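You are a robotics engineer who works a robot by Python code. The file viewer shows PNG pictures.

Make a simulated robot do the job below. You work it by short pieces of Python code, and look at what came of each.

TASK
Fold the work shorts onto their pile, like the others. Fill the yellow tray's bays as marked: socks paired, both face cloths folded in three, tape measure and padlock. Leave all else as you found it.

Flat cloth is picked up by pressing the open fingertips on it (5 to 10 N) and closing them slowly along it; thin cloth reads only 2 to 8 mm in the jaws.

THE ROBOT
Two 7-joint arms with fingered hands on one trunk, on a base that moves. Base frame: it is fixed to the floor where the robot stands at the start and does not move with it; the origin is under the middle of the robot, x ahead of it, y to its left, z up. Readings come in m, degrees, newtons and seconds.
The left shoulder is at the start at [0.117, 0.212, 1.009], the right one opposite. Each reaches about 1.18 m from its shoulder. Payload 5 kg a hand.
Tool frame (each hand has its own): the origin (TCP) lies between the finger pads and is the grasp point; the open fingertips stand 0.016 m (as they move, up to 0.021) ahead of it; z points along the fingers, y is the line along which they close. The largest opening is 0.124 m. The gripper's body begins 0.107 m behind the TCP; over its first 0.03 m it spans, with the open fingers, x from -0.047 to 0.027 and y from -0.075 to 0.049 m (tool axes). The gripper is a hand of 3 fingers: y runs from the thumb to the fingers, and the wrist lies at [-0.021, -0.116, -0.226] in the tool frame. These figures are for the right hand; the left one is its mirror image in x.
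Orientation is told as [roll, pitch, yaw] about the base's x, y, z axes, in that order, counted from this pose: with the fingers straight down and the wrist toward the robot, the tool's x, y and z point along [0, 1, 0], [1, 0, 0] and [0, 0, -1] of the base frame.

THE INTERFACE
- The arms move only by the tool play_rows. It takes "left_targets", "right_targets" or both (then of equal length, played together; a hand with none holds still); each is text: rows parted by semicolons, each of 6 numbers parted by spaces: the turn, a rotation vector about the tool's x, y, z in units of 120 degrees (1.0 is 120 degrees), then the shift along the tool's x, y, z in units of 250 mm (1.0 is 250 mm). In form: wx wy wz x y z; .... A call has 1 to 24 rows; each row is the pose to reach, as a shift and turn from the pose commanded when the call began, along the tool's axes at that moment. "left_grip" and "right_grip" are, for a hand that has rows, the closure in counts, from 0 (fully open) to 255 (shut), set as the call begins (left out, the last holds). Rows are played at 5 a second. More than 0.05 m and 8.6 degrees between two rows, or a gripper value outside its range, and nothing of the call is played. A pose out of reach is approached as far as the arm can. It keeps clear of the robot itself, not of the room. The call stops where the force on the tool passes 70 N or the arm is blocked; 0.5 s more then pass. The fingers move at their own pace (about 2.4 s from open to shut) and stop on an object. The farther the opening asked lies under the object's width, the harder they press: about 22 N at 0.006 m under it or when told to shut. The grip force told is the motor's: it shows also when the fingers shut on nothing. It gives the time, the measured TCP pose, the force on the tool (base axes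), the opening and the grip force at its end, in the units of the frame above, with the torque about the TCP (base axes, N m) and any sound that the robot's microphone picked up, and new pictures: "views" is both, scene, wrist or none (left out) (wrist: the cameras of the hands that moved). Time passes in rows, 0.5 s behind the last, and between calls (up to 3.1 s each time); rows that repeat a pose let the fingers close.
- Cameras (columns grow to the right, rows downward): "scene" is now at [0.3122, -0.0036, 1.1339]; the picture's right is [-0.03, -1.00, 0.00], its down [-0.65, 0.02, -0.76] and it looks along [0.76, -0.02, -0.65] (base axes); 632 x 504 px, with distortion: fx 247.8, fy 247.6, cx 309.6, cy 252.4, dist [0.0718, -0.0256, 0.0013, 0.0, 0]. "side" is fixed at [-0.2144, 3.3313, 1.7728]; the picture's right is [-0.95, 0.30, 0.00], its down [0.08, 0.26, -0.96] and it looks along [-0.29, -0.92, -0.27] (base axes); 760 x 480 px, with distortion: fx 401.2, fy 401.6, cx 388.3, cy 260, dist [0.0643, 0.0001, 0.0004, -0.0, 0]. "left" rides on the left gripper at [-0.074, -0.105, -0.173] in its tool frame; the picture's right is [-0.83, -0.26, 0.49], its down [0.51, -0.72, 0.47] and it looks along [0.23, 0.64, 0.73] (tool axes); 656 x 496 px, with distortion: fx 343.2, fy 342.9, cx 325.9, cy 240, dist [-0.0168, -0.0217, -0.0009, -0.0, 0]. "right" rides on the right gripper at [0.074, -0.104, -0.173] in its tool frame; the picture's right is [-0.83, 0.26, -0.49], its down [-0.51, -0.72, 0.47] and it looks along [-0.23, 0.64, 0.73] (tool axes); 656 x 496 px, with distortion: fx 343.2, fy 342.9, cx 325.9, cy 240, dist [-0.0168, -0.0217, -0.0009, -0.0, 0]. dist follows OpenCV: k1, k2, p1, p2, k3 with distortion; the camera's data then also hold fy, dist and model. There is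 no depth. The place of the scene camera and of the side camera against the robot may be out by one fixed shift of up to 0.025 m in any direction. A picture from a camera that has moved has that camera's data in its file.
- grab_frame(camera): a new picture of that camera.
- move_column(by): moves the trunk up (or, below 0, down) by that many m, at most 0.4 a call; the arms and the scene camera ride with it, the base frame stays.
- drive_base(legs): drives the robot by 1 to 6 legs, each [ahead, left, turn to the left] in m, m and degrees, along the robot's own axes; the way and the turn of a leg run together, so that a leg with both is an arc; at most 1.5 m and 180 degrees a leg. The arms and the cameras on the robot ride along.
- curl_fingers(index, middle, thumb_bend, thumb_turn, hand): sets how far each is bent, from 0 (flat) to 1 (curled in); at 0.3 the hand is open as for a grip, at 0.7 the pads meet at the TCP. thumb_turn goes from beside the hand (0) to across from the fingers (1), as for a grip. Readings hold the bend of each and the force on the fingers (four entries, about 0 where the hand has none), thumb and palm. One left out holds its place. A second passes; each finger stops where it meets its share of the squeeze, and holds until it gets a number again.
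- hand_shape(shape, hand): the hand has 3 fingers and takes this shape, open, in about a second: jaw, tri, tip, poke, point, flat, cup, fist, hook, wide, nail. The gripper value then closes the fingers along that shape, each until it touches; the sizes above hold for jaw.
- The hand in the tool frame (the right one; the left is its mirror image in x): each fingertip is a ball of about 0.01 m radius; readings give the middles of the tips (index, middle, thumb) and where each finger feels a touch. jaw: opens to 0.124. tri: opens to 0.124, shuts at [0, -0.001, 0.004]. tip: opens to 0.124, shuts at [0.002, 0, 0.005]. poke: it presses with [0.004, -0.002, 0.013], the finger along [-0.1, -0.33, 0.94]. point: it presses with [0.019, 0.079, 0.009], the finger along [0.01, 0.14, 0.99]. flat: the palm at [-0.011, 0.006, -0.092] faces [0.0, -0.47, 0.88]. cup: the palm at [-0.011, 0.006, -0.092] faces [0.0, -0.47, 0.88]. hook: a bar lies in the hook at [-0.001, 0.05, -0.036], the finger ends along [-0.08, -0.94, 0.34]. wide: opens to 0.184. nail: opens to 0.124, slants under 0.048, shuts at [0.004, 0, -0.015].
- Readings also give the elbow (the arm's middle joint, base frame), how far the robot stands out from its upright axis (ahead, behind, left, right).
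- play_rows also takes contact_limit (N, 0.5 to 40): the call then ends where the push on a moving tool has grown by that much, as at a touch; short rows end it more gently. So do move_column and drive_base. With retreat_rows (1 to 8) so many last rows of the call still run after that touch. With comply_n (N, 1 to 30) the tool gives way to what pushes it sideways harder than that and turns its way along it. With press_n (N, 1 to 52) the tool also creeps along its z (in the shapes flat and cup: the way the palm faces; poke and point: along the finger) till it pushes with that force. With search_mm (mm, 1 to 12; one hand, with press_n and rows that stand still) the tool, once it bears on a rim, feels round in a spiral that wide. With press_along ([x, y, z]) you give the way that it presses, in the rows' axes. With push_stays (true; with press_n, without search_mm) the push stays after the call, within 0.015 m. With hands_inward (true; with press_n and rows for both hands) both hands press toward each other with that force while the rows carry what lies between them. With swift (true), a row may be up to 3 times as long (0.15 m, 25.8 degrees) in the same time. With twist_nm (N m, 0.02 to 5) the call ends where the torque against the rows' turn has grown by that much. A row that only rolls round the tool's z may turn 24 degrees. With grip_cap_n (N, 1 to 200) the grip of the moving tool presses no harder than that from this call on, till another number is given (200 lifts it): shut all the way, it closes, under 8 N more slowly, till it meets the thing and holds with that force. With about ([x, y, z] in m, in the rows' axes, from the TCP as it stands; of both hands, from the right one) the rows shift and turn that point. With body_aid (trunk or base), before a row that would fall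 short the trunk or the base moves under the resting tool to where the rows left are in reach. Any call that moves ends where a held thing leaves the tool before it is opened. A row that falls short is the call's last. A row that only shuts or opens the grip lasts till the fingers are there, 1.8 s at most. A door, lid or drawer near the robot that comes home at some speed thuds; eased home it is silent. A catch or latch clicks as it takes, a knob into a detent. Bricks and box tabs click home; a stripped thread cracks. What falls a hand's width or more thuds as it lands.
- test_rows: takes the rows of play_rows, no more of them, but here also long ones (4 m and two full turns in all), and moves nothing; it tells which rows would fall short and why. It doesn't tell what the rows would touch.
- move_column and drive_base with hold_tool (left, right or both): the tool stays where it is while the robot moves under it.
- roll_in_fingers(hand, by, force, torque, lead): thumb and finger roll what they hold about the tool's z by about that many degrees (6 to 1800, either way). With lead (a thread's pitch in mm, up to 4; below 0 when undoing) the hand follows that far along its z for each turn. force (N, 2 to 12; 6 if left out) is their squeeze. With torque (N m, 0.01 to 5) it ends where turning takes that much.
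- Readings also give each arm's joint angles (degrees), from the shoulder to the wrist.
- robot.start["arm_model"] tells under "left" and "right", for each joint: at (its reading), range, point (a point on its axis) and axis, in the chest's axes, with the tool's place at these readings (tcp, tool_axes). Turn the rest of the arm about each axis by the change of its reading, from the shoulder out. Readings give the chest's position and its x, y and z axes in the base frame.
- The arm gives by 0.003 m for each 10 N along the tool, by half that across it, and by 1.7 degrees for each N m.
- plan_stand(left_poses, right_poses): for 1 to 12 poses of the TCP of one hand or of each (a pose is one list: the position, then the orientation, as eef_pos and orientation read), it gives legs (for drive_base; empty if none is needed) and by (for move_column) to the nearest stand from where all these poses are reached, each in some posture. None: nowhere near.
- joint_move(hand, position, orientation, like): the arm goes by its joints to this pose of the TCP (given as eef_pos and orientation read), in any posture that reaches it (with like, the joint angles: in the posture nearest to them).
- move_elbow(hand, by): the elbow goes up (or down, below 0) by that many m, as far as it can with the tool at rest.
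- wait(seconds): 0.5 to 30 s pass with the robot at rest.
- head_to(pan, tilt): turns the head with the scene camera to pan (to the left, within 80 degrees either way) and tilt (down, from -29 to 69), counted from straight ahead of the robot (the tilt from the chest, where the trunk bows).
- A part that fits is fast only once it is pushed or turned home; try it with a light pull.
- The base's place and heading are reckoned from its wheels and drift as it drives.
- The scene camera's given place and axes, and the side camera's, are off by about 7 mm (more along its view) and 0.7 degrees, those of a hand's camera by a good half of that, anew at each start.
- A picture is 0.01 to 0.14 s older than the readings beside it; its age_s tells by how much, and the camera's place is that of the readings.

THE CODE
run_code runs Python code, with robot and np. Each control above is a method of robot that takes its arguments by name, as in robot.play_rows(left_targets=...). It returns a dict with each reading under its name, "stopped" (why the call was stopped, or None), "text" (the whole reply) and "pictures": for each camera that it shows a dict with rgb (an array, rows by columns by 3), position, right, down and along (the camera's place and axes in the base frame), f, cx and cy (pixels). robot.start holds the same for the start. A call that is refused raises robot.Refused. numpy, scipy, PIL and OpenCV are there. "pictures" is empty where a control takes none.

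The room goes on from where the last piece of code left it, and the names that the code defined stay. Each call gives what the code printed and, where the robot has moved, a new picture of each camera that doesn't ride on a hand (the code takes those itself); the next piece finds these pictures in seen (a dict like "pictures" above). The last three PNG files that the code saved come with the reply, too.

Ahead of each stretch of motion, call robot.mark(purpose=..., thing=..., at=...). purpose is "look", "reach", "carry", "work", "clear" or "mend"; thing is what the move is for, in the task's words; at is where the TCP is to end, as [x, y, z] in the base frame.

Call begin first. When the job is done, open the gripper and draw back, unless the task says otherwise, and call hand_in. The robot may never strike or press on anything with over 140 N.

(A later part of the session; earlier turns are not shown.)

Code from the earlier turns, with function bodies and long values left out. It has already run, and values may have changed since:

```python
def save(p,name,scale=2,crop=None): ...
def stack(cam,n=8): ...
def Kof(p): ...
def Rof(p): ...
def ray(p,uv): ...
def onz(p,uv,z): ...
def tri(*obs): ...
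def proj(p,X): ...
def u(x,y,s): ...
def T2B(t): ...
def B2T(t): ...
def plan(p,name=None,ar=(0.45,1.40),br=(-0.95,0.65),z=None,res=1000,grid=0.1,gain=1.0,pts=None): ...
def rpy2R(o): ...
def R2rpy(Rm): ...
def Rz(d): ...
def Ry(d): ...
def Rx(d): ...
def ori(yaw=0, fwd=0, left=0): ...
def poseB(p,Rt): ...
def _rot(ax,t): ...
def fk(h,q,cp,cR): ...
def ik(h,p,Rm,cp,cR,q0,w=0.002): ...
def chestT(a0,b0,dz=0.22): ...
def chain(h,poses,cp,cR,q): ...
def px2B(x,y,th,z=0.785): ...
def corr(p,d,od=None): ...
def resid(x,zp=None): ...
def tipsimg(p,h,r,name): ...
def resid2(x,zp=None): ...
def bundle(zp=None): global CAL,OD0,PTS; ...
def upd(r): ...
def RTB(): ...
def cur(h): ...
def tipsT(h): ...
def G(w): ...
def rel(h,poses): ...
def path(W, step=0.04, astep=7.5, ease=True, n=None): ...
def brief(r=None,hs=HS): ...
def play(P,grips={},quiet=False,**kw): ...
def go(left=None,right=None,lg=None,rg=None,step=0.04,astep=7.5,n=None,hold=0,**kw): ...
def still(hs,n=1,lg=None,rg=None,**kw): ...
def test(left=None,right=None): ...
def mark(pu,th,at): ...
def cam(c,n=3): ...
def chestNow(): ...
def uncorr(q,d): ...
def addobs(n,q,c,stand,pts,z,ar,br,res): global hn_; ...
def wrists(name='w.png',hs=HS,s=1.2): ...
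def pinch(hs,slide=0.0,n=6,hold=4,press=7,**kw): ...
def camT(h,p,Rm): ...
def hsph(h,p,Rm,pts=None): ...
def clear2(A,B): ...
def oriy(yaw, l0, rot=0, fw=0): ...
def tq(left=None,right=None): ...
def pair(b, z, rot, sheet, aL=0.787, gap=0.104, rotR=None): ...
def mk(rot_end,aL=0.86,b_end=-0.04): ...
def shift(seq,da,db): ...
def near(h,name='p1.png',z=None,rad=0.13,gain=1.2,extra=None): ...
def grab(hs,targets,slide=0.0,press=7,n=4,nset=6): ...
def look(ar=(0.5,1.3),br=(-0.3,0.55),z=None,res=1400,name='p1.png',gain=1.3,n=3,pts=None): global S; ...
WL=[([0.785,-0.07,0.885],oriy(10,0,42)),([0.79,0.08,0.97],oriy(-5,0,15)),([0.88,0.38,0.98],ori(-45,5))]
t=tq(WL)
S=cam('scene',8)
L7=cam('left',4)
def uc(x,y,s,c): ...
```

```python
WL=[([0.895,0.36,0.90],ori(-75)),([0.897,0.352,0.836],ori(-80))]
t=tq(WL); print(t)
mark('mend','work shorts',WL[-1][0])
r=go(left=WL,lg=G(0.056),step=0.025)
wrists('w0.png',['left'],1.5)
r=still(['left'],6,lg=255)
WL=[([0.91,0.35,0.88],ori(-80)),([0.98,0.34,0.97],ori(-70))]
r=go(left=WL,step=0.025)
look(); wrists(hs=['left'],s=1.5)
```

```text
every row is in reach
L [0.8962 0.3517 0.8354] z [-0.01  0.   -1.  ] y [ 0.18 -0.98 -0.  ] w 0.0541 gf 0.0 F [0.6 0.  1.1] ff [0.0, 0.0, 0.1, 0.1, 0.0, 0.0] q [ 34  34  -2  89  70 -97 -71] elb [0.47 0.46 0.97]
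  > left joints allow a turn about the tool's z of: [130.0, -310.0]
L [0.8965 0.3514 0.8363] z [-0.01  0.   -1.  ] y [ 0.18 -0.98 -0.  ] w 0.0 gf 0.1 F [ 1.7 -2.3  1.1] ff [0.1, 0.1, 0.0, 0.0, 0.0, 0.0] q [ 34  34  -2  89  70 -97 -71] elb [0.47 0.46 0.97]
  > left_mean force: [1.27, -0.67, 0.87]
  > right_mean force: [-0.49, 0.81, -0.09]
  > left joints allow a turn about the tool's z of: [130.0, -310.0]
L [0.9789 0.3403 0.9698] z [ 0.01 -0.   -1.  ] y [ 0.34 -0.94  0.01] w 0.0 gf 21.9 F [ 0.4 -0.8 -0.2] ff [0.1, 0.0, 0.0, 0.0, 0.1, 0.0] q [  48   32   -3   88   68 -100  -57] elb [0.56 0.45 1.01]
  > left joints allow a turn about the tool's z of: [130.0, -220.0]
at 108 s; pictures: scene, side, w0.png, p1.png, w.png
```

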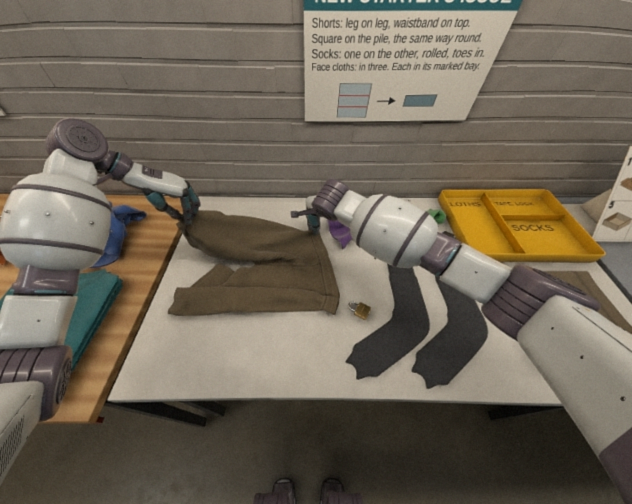

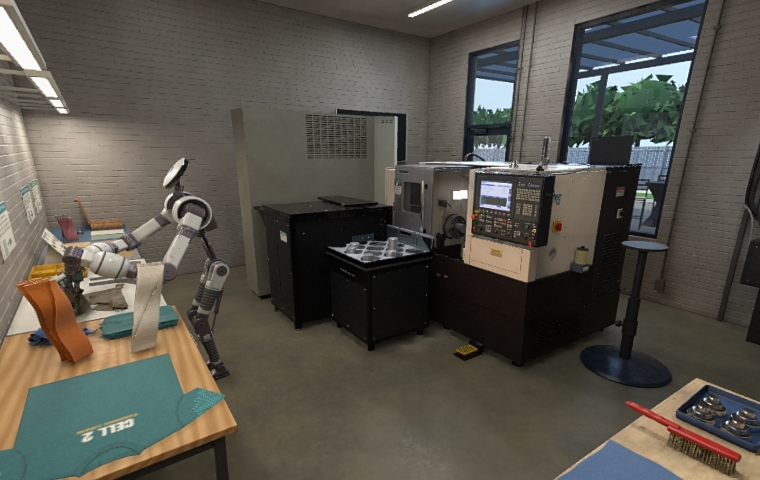

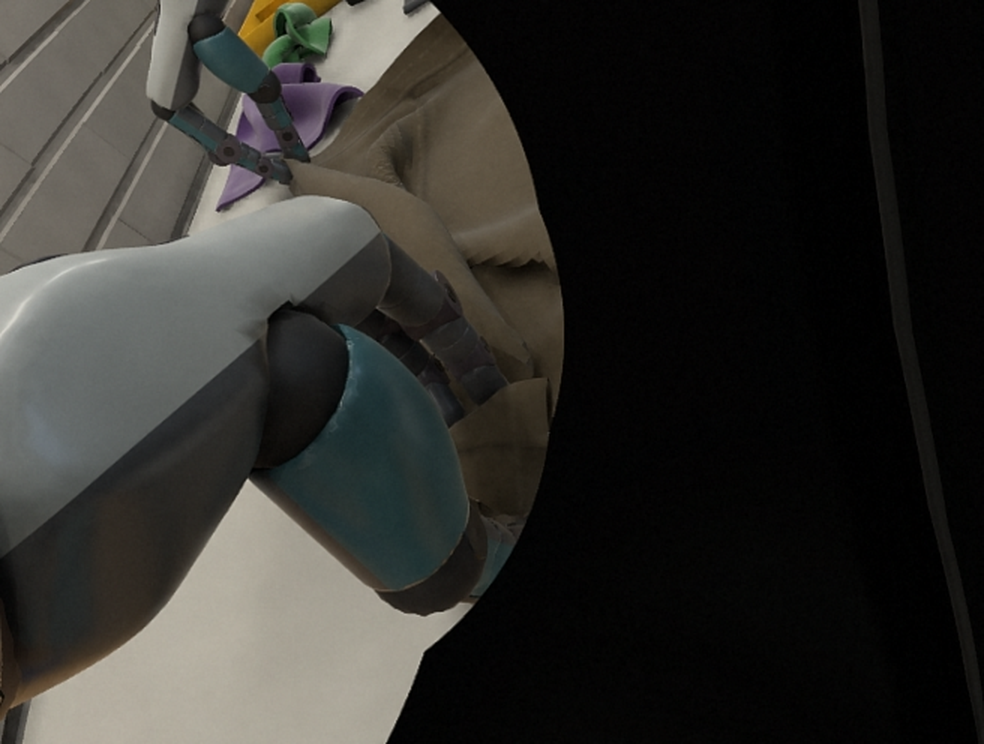

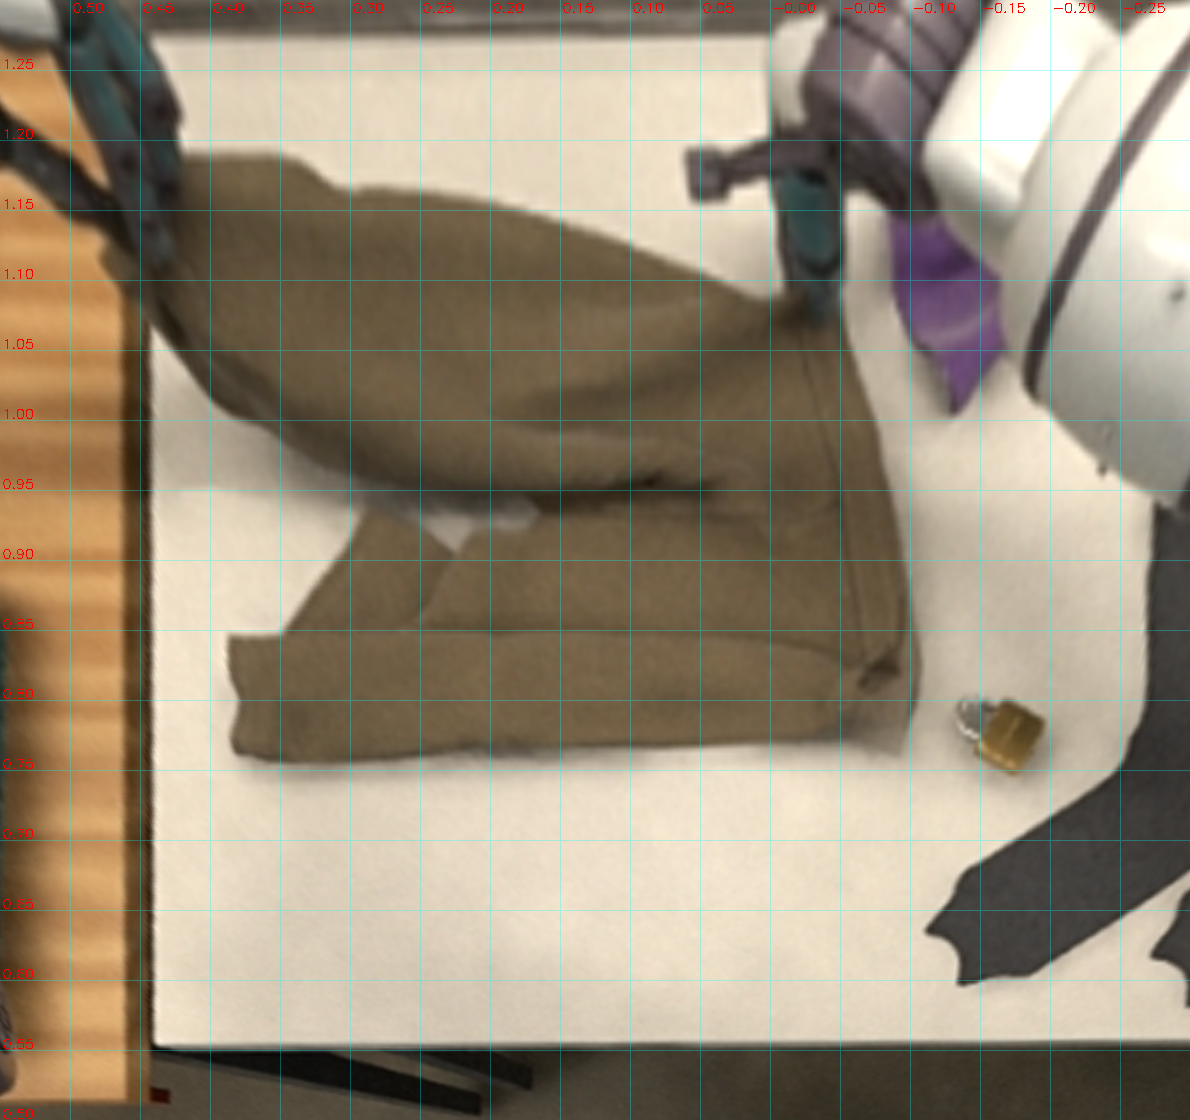

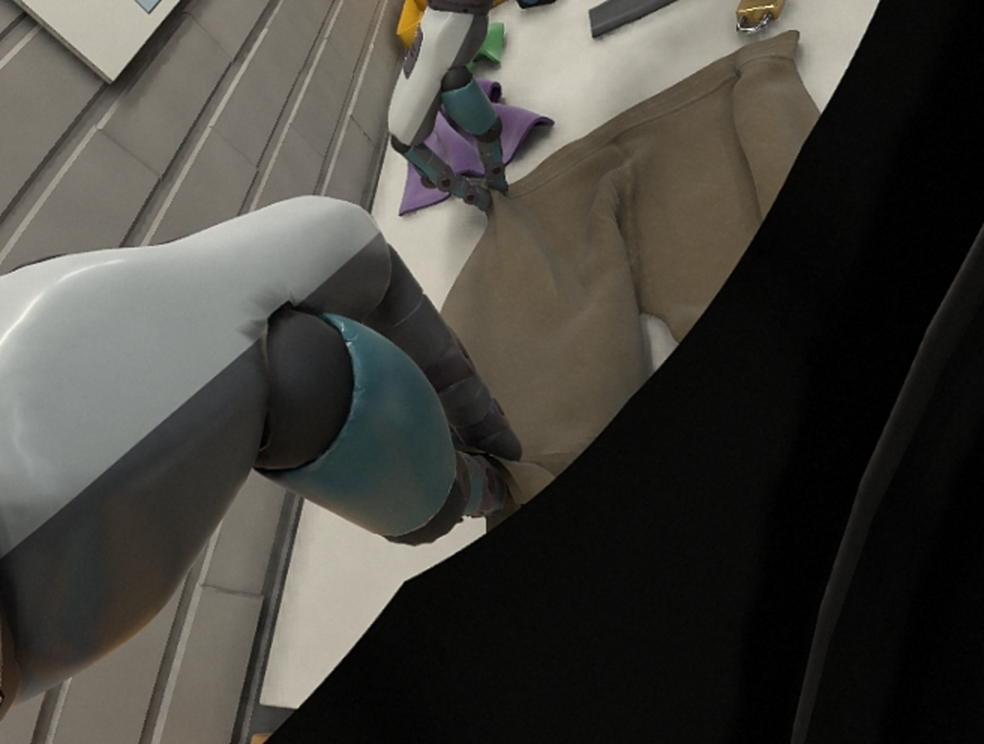

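```python
WL=[([1.03,0.36,0.965],ori(-66)),([1.11,0.375,0.905],ori(-60)),([1.18,0.378,0.84],ori(-55))]
t=tq(WL); print(t)
mark('mend','work shorts',WL[-1][0])
r=go(left=WL,step=0.025)
look(); wrists()
```

```text
every row is in reach
L [1.1789 0.3749 0.8395] z [-0.01 -0.   -1.  ] y [ 0.57 -0.82 -0.  ] w 0.0 gf 22.6 F [-2.3 -7.5  0.4] ff [0.0, 0.0, 0.1, 0.0, 0.1, 0.0] q [ 75  21 -11  26  56 -75 -76] elb [0.71 0.36 1.14]
  > left joints allow a turn about the tool's z of: [0.0, -160.0]
at 111 s; pictures: scene, side, p1.png, w.png
```

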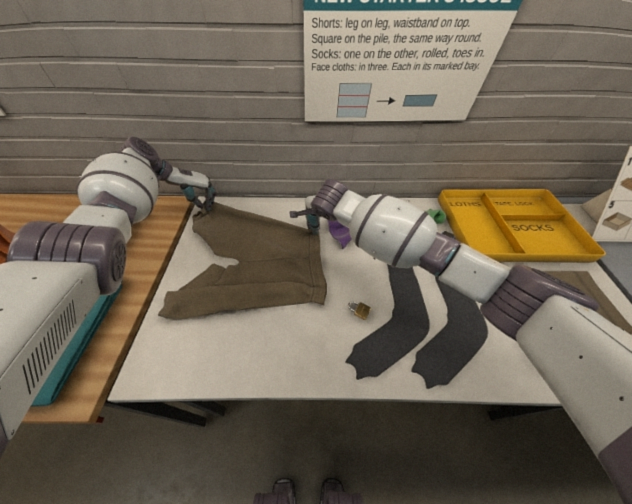

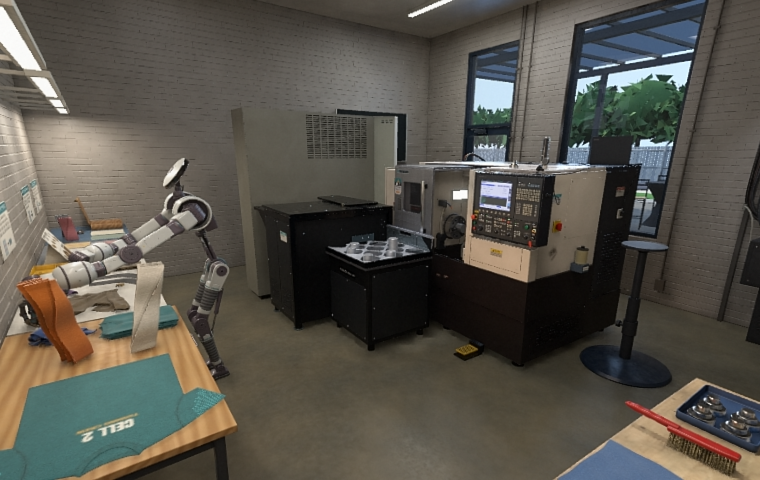

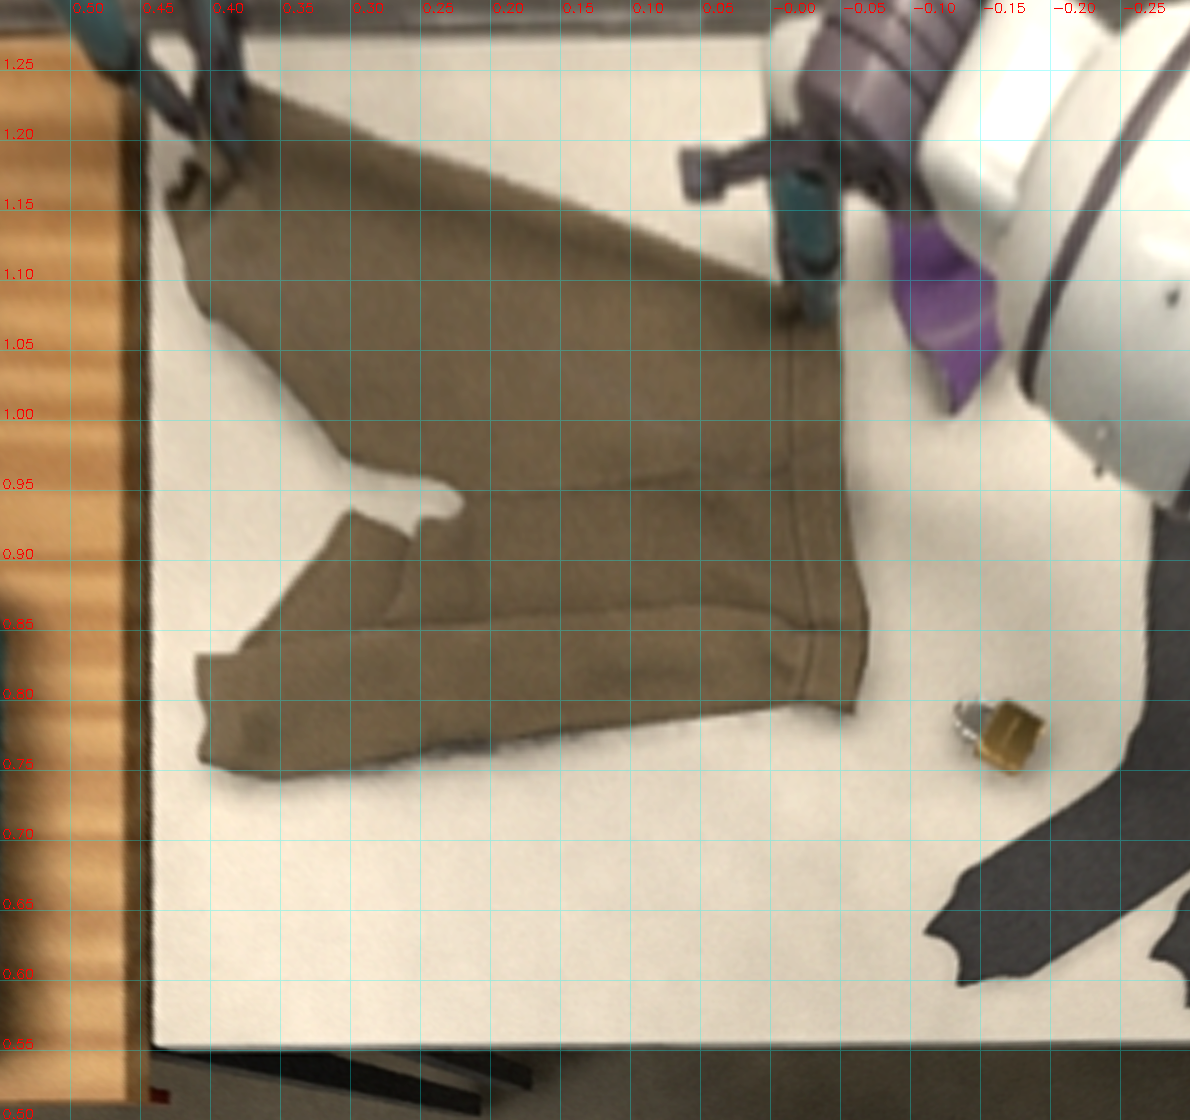

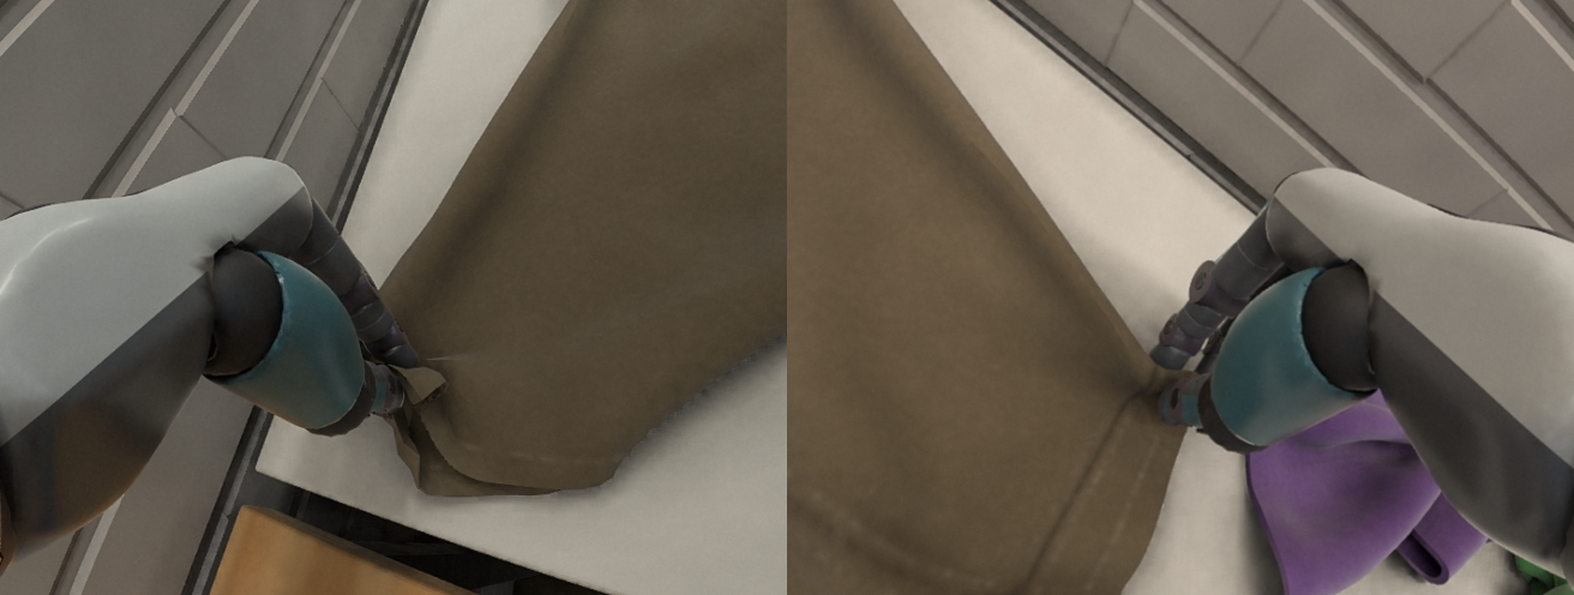

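```python
def seam(aL,zL,ang,lean,bL=0.37,dw=0.11,db=0.405,yl=-55,yr=20):
    # ang: direction from the hands to the cloth body: 0 toward the robot, 90 down, 180 toward the wall
    s=np.radians(ang)
    return ([aL,bL,zL],ori(yl,lean)),([aL-dw*np.cos(s),bL-db,zL-0.011-dw*np.sin(s)],ori(yr,lean))
up=[seam(1.15,0.89,15,5,yr=10),seam(1.06,1.03,55,25,yr=14),seam(1.0,1.2,80,45),seam(0.96,1.40,90,55)]
lay=[seam(0.83,1.37,90,55,0.42),seam(0.98,1.21,85,45,0.40),seam(1.13,1.06,85,35),seam(1.03,0.97,130,45),seam(0.92,0.86,165,50)]
print(tq([s[0] for s in up],[s[1] for s in up]))
sq=up+shift(lay,0.14,0); print(tq([s[0] for s in sq],[s[1] for s in sq]))
print([round(np.linalg.norm(np.array(s[0][0])-s[1][0]),3) for s in up], np.linalg.norm(cur('left')[0]-cur('right')[0]))
```

```text
every row is in reach
every row is in reach
[np.float64(0.421), np.float64(0.422), np.float64(0.423), np.float64(0.423)] 0.42616844087754785
at 111 s; pictures: scene, side
```

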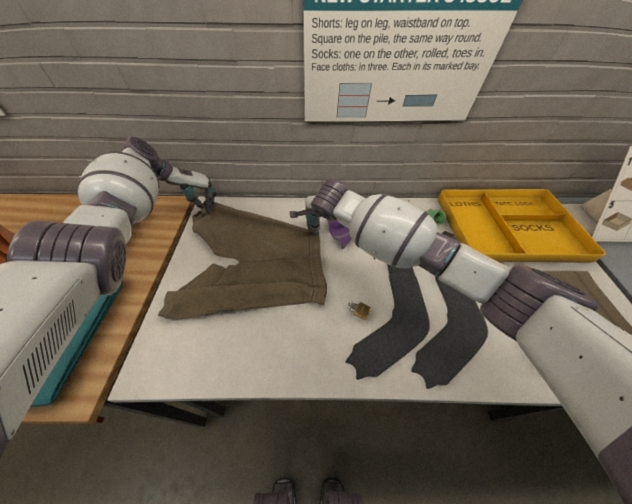

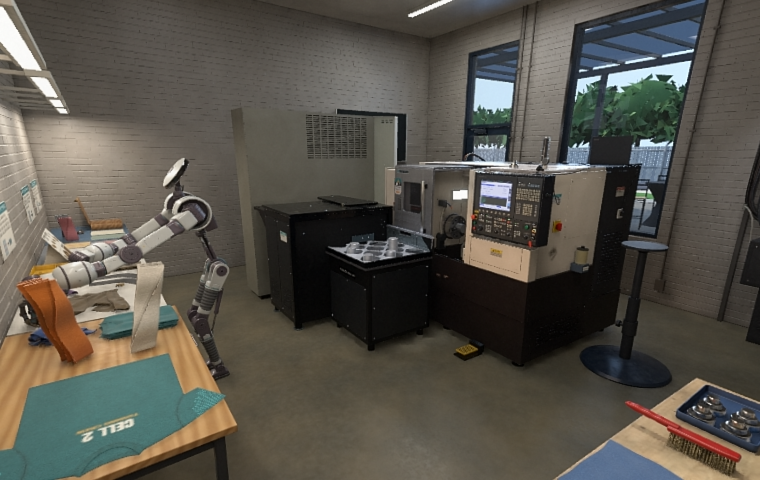

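```python
mark('mend','work shorts',up[-1][0][0])
r=go(left=[s[0] for s in up],right=[s[1] for s in up],step=0.03)
save(stack('scene',3),'s.png',2); wrists(); save(stack('side',4),'side.png',8,(30,180,160,335))
```

```text
L [0.9585 0.368  1.3977] z [ 0.82  0.01 -0.57] y [ 0.33 -0.82  0.46] w 0.0 gf 22.2 F [-0.4 -4.8 -3.4] ff [0.0, 0.0, 0.0, 0.0, 0.1, 0.0] q [ 56  39  14 118  70 -80 -47] elb [0.57 0.5  1.08]
R [ 0.9599 -0.0351  1.2788] z [ 0.82  0.01 -0.57] y [0.54 0.34 0.77] w 0.0 gf 21.4 F [0.8 5.7 0.9] ff [0.1, 0.0, 0.0, 0.0, 0.0, 0.1] q [ 77  39 -60 134  -4 -77  51] elb [ 0.66 -0.5   1.16]
  > left joints allow a turn about the tool's z of: [170.0, -190.0]
  > right joints allow a turn about the tool's z of: [120.0, -300.0]
at 118 s; pictures: scene, side, s.png, w.png, side.png
```

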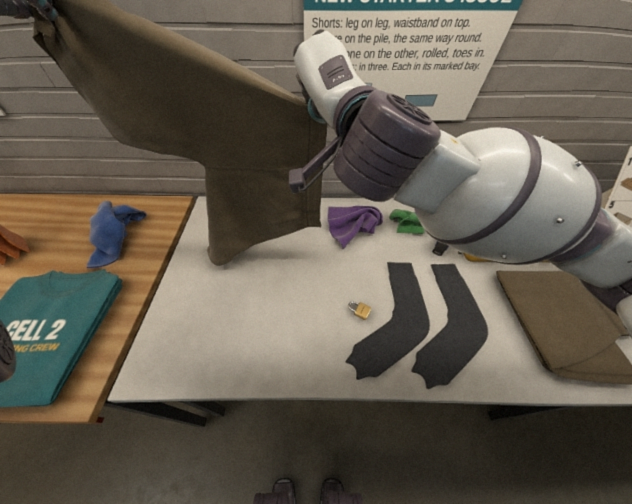

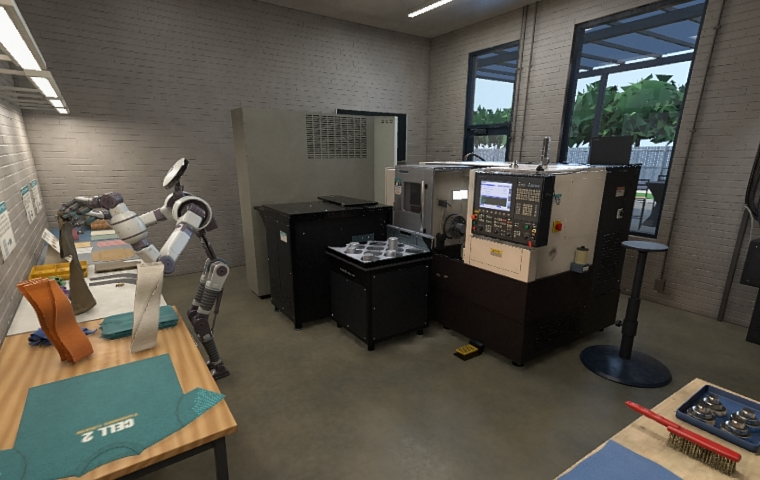

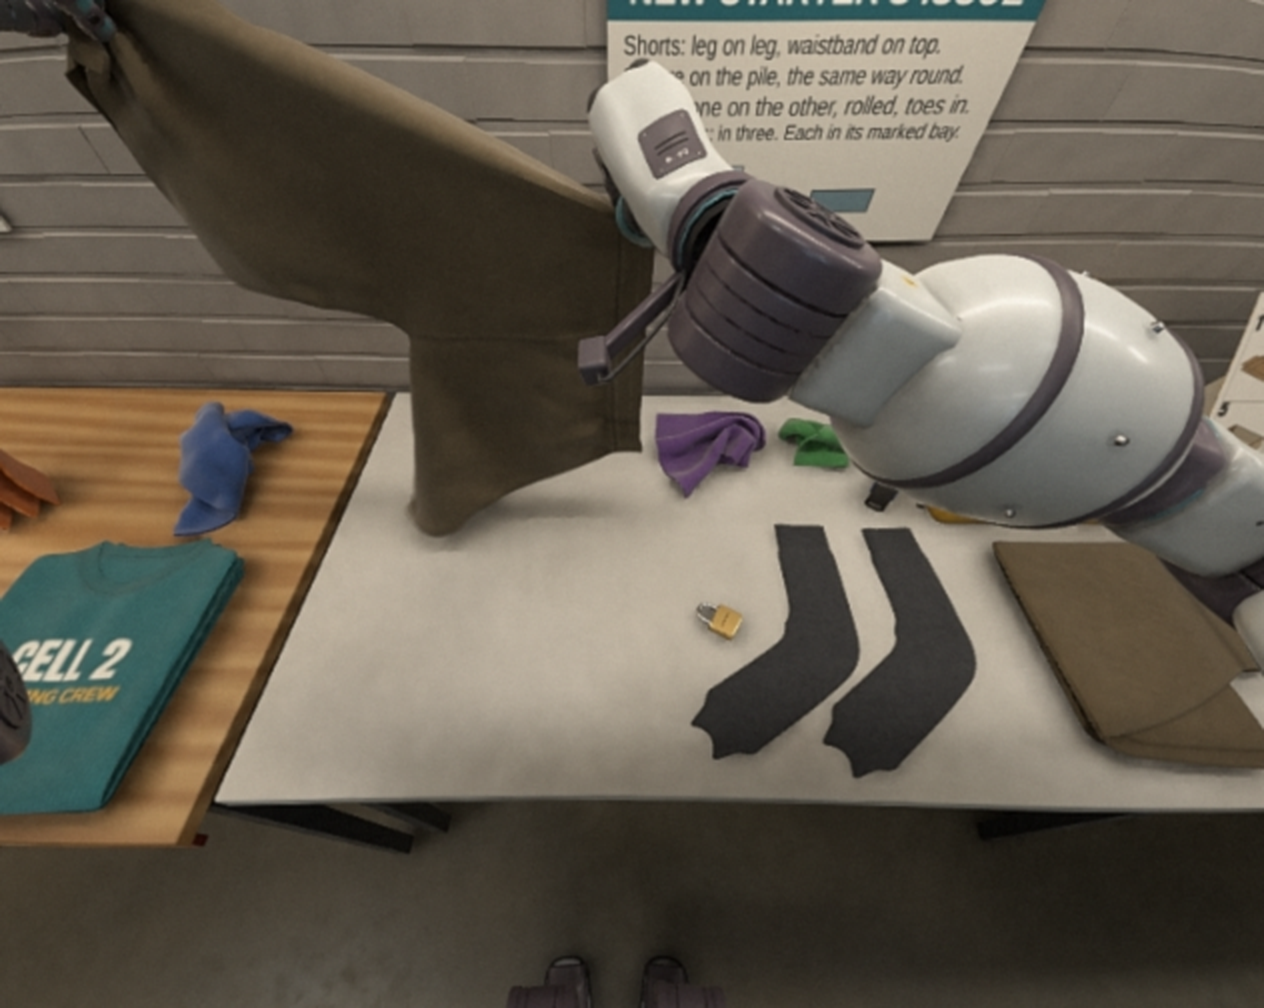

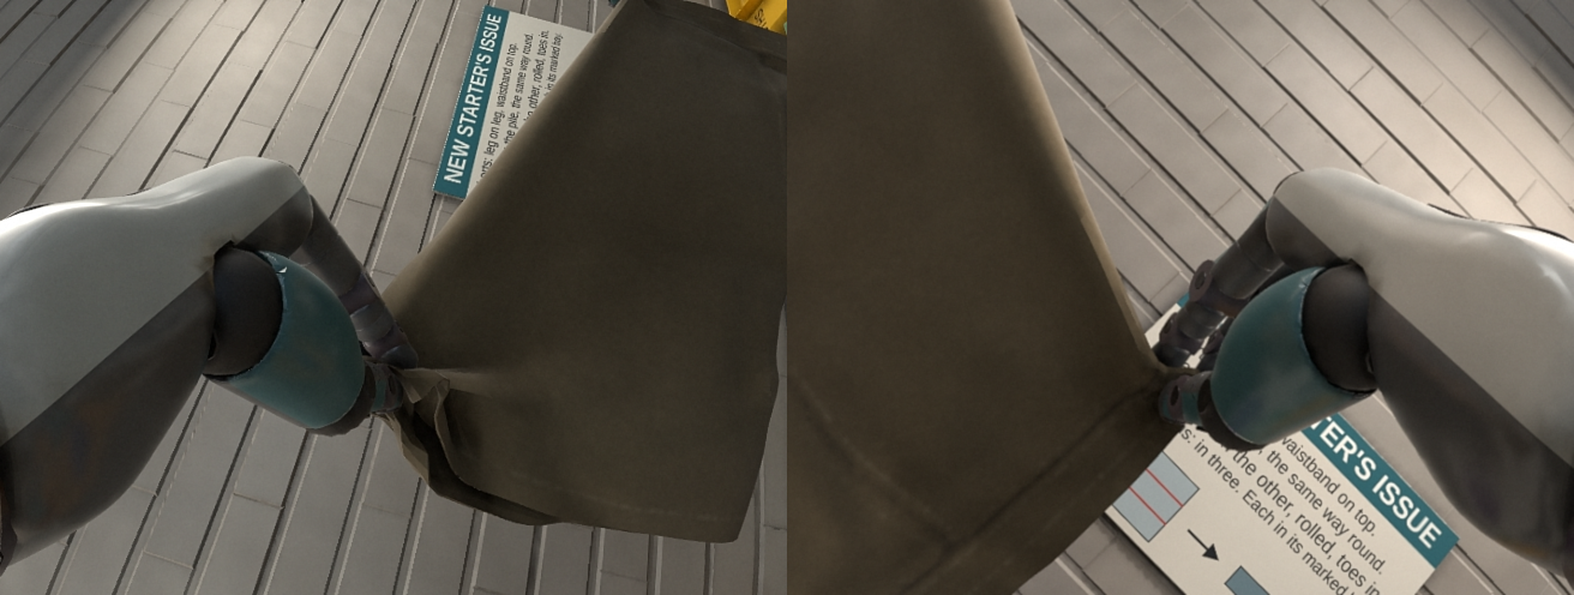

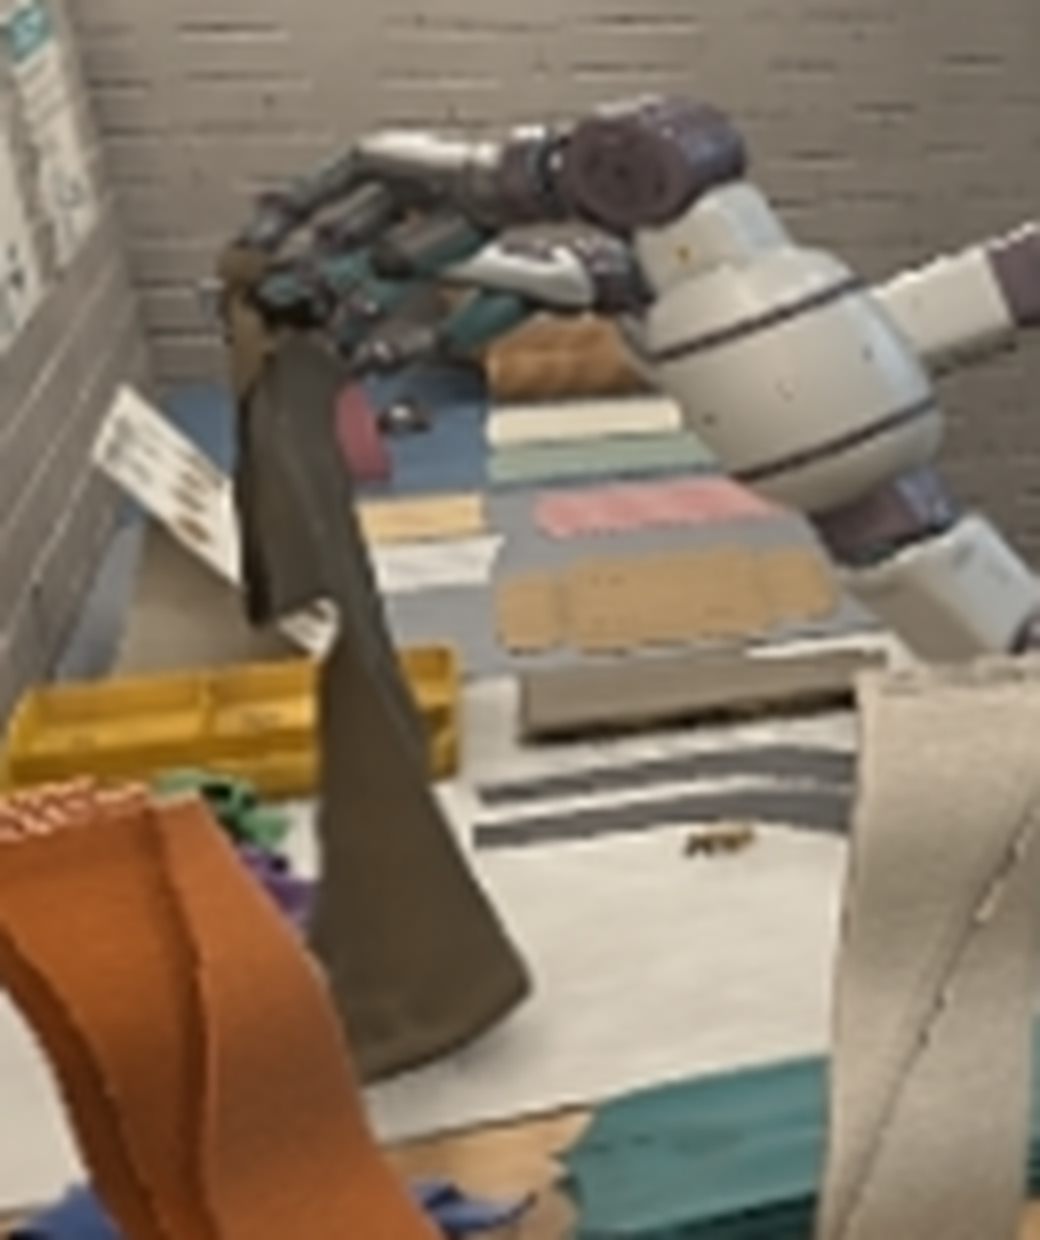

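```python
s=seam(0.96,1.435,90,55,db=0.402)
mark('mend','work shorts',[0.82,0.55,1.435])
r=go(left=[s[0]],right=[s[1]],step=0.02,quiet=True)
r=upd(robot.drive_base(legs=[[-0.14,0.18,0]])); brief(r); print(chestNow()[0])
save(stack('scene',3),'s.png',2); save(stack('side',4),'side.png',8,(30,180,160,335))
```

```text
L [0.8192 0.5568 1.4353] z [ 0.82 -0.   -0.57] y [ 0.33 -0.82  0.47] w 0.0 gf 21.9 F [-0.3 -4.5 -3.4] ff [0.0, 0.1, 0.0, 0.1, 0.1, 0.0] q [ 62  40  13 115  71 -82 -45] elb [0.45 0.69 1.11]
R [0.8196 0.1546 1.3139] z [ 0.82 -0.   -0.57] y [0.54 0.34 0.77] w 0.0 gf 21.6 F [0.5 5.7 0.9] ff [0.0, 0.0, 0.0, 0.0, 0.1, 0.1] q [ 81  37 -59 134   0 -79  49] elb [ 0.54 -0.31  1.18]
[0.1522 0.1674 1.3422]
at 123 s; pictures: scene, side, s.png, side.png
```

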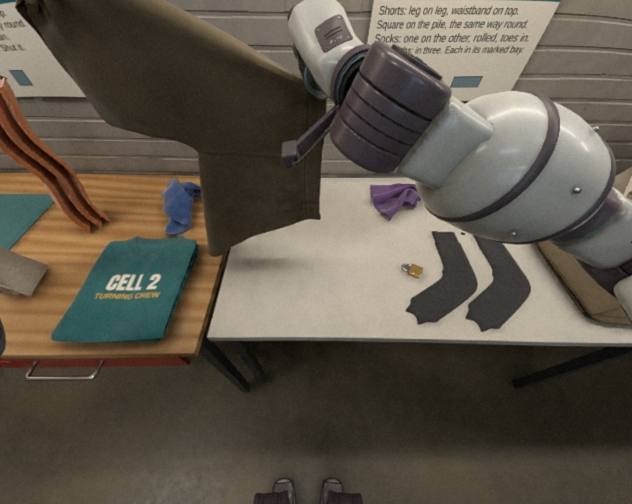

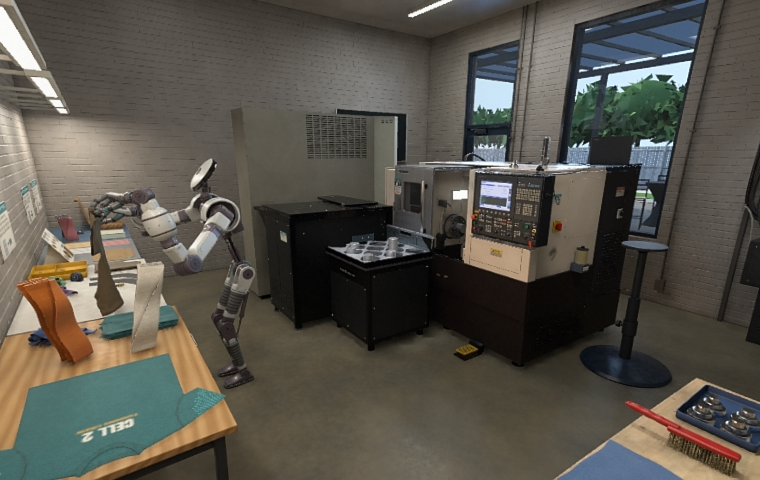

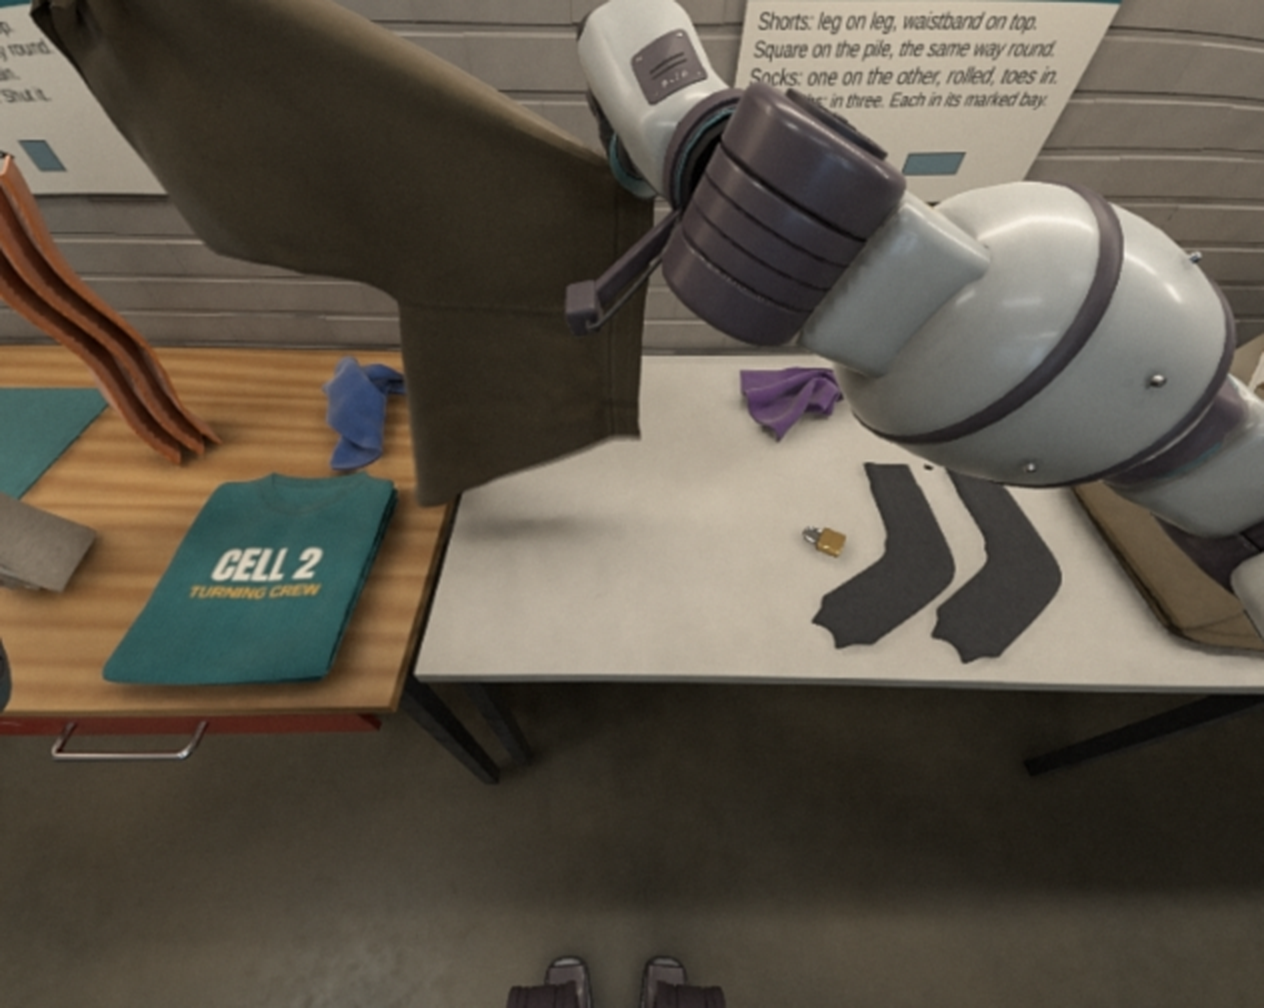

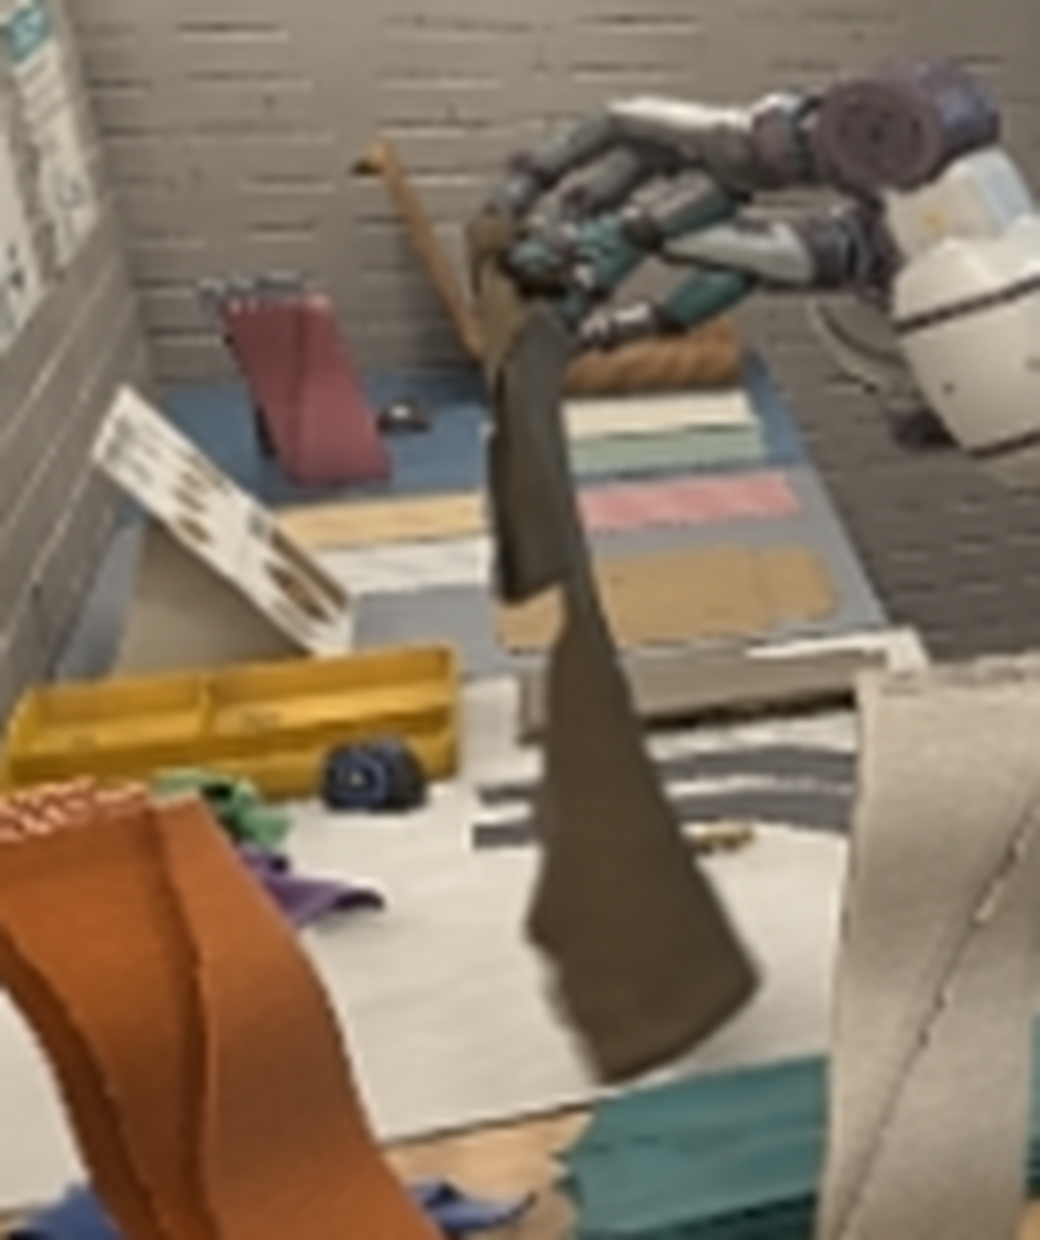

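```python
seq=[seam(0.825,1.375,90,55,0.54,db=0.402),seam(0.85,1.31,90,52,0.45,db=0.402),seam(0.91,1.25,88,48,0.36,db=0.402)]
t=tq([s[0] for s in seq],[s[1] for s in seq]); print(t)
if 'short' not in t:
    mark('mend','work shorts',seq[-1][0][0]); r=go(left=[s[0] for s in seq],right=[s[1] for s in seq],step=0.025)
save(stack('scene',3),'s.png',3,(100,50,500,380)); save(stack('side',4),'side.png',8,(30,180,160,335))
```

```text
every row is in reach
L [0.9116 0.3583 1.2487] z [ 0.74 -0.   -0.67] y [ 0.38 -0.82  0.42] w 0.0 gf 21.8 F [-0.3 -2.6 -2.3] ff [0.1, 0.1, 0.0, 0.0, 0.0, 0.0] q [ 54  24  -6 116  47 -72 -41] elb [0.47 0.57 1.01]
R [ 0.9068 -0.0425  1.129 ] z [ 0.74 -0.   -0.67] y [0.63 0.34 0.7 ] w 0.0 gf 21.5 F [0.6 3.7 0.4] ff [0.0, 0.1, 0.0, 0.0, 0.0, 0.1] q [ 65  60 -58 121  -4 -45  61] elb [ 0.39 -0.44  1.17]
  > left joints allow a turn about the tool's z of: [220.0, -180.0]
  > right joints allow a turn about the tool's z of: [160.0, -60.0]
at 130 s; pictures: scene, side, s.png, side.png
```

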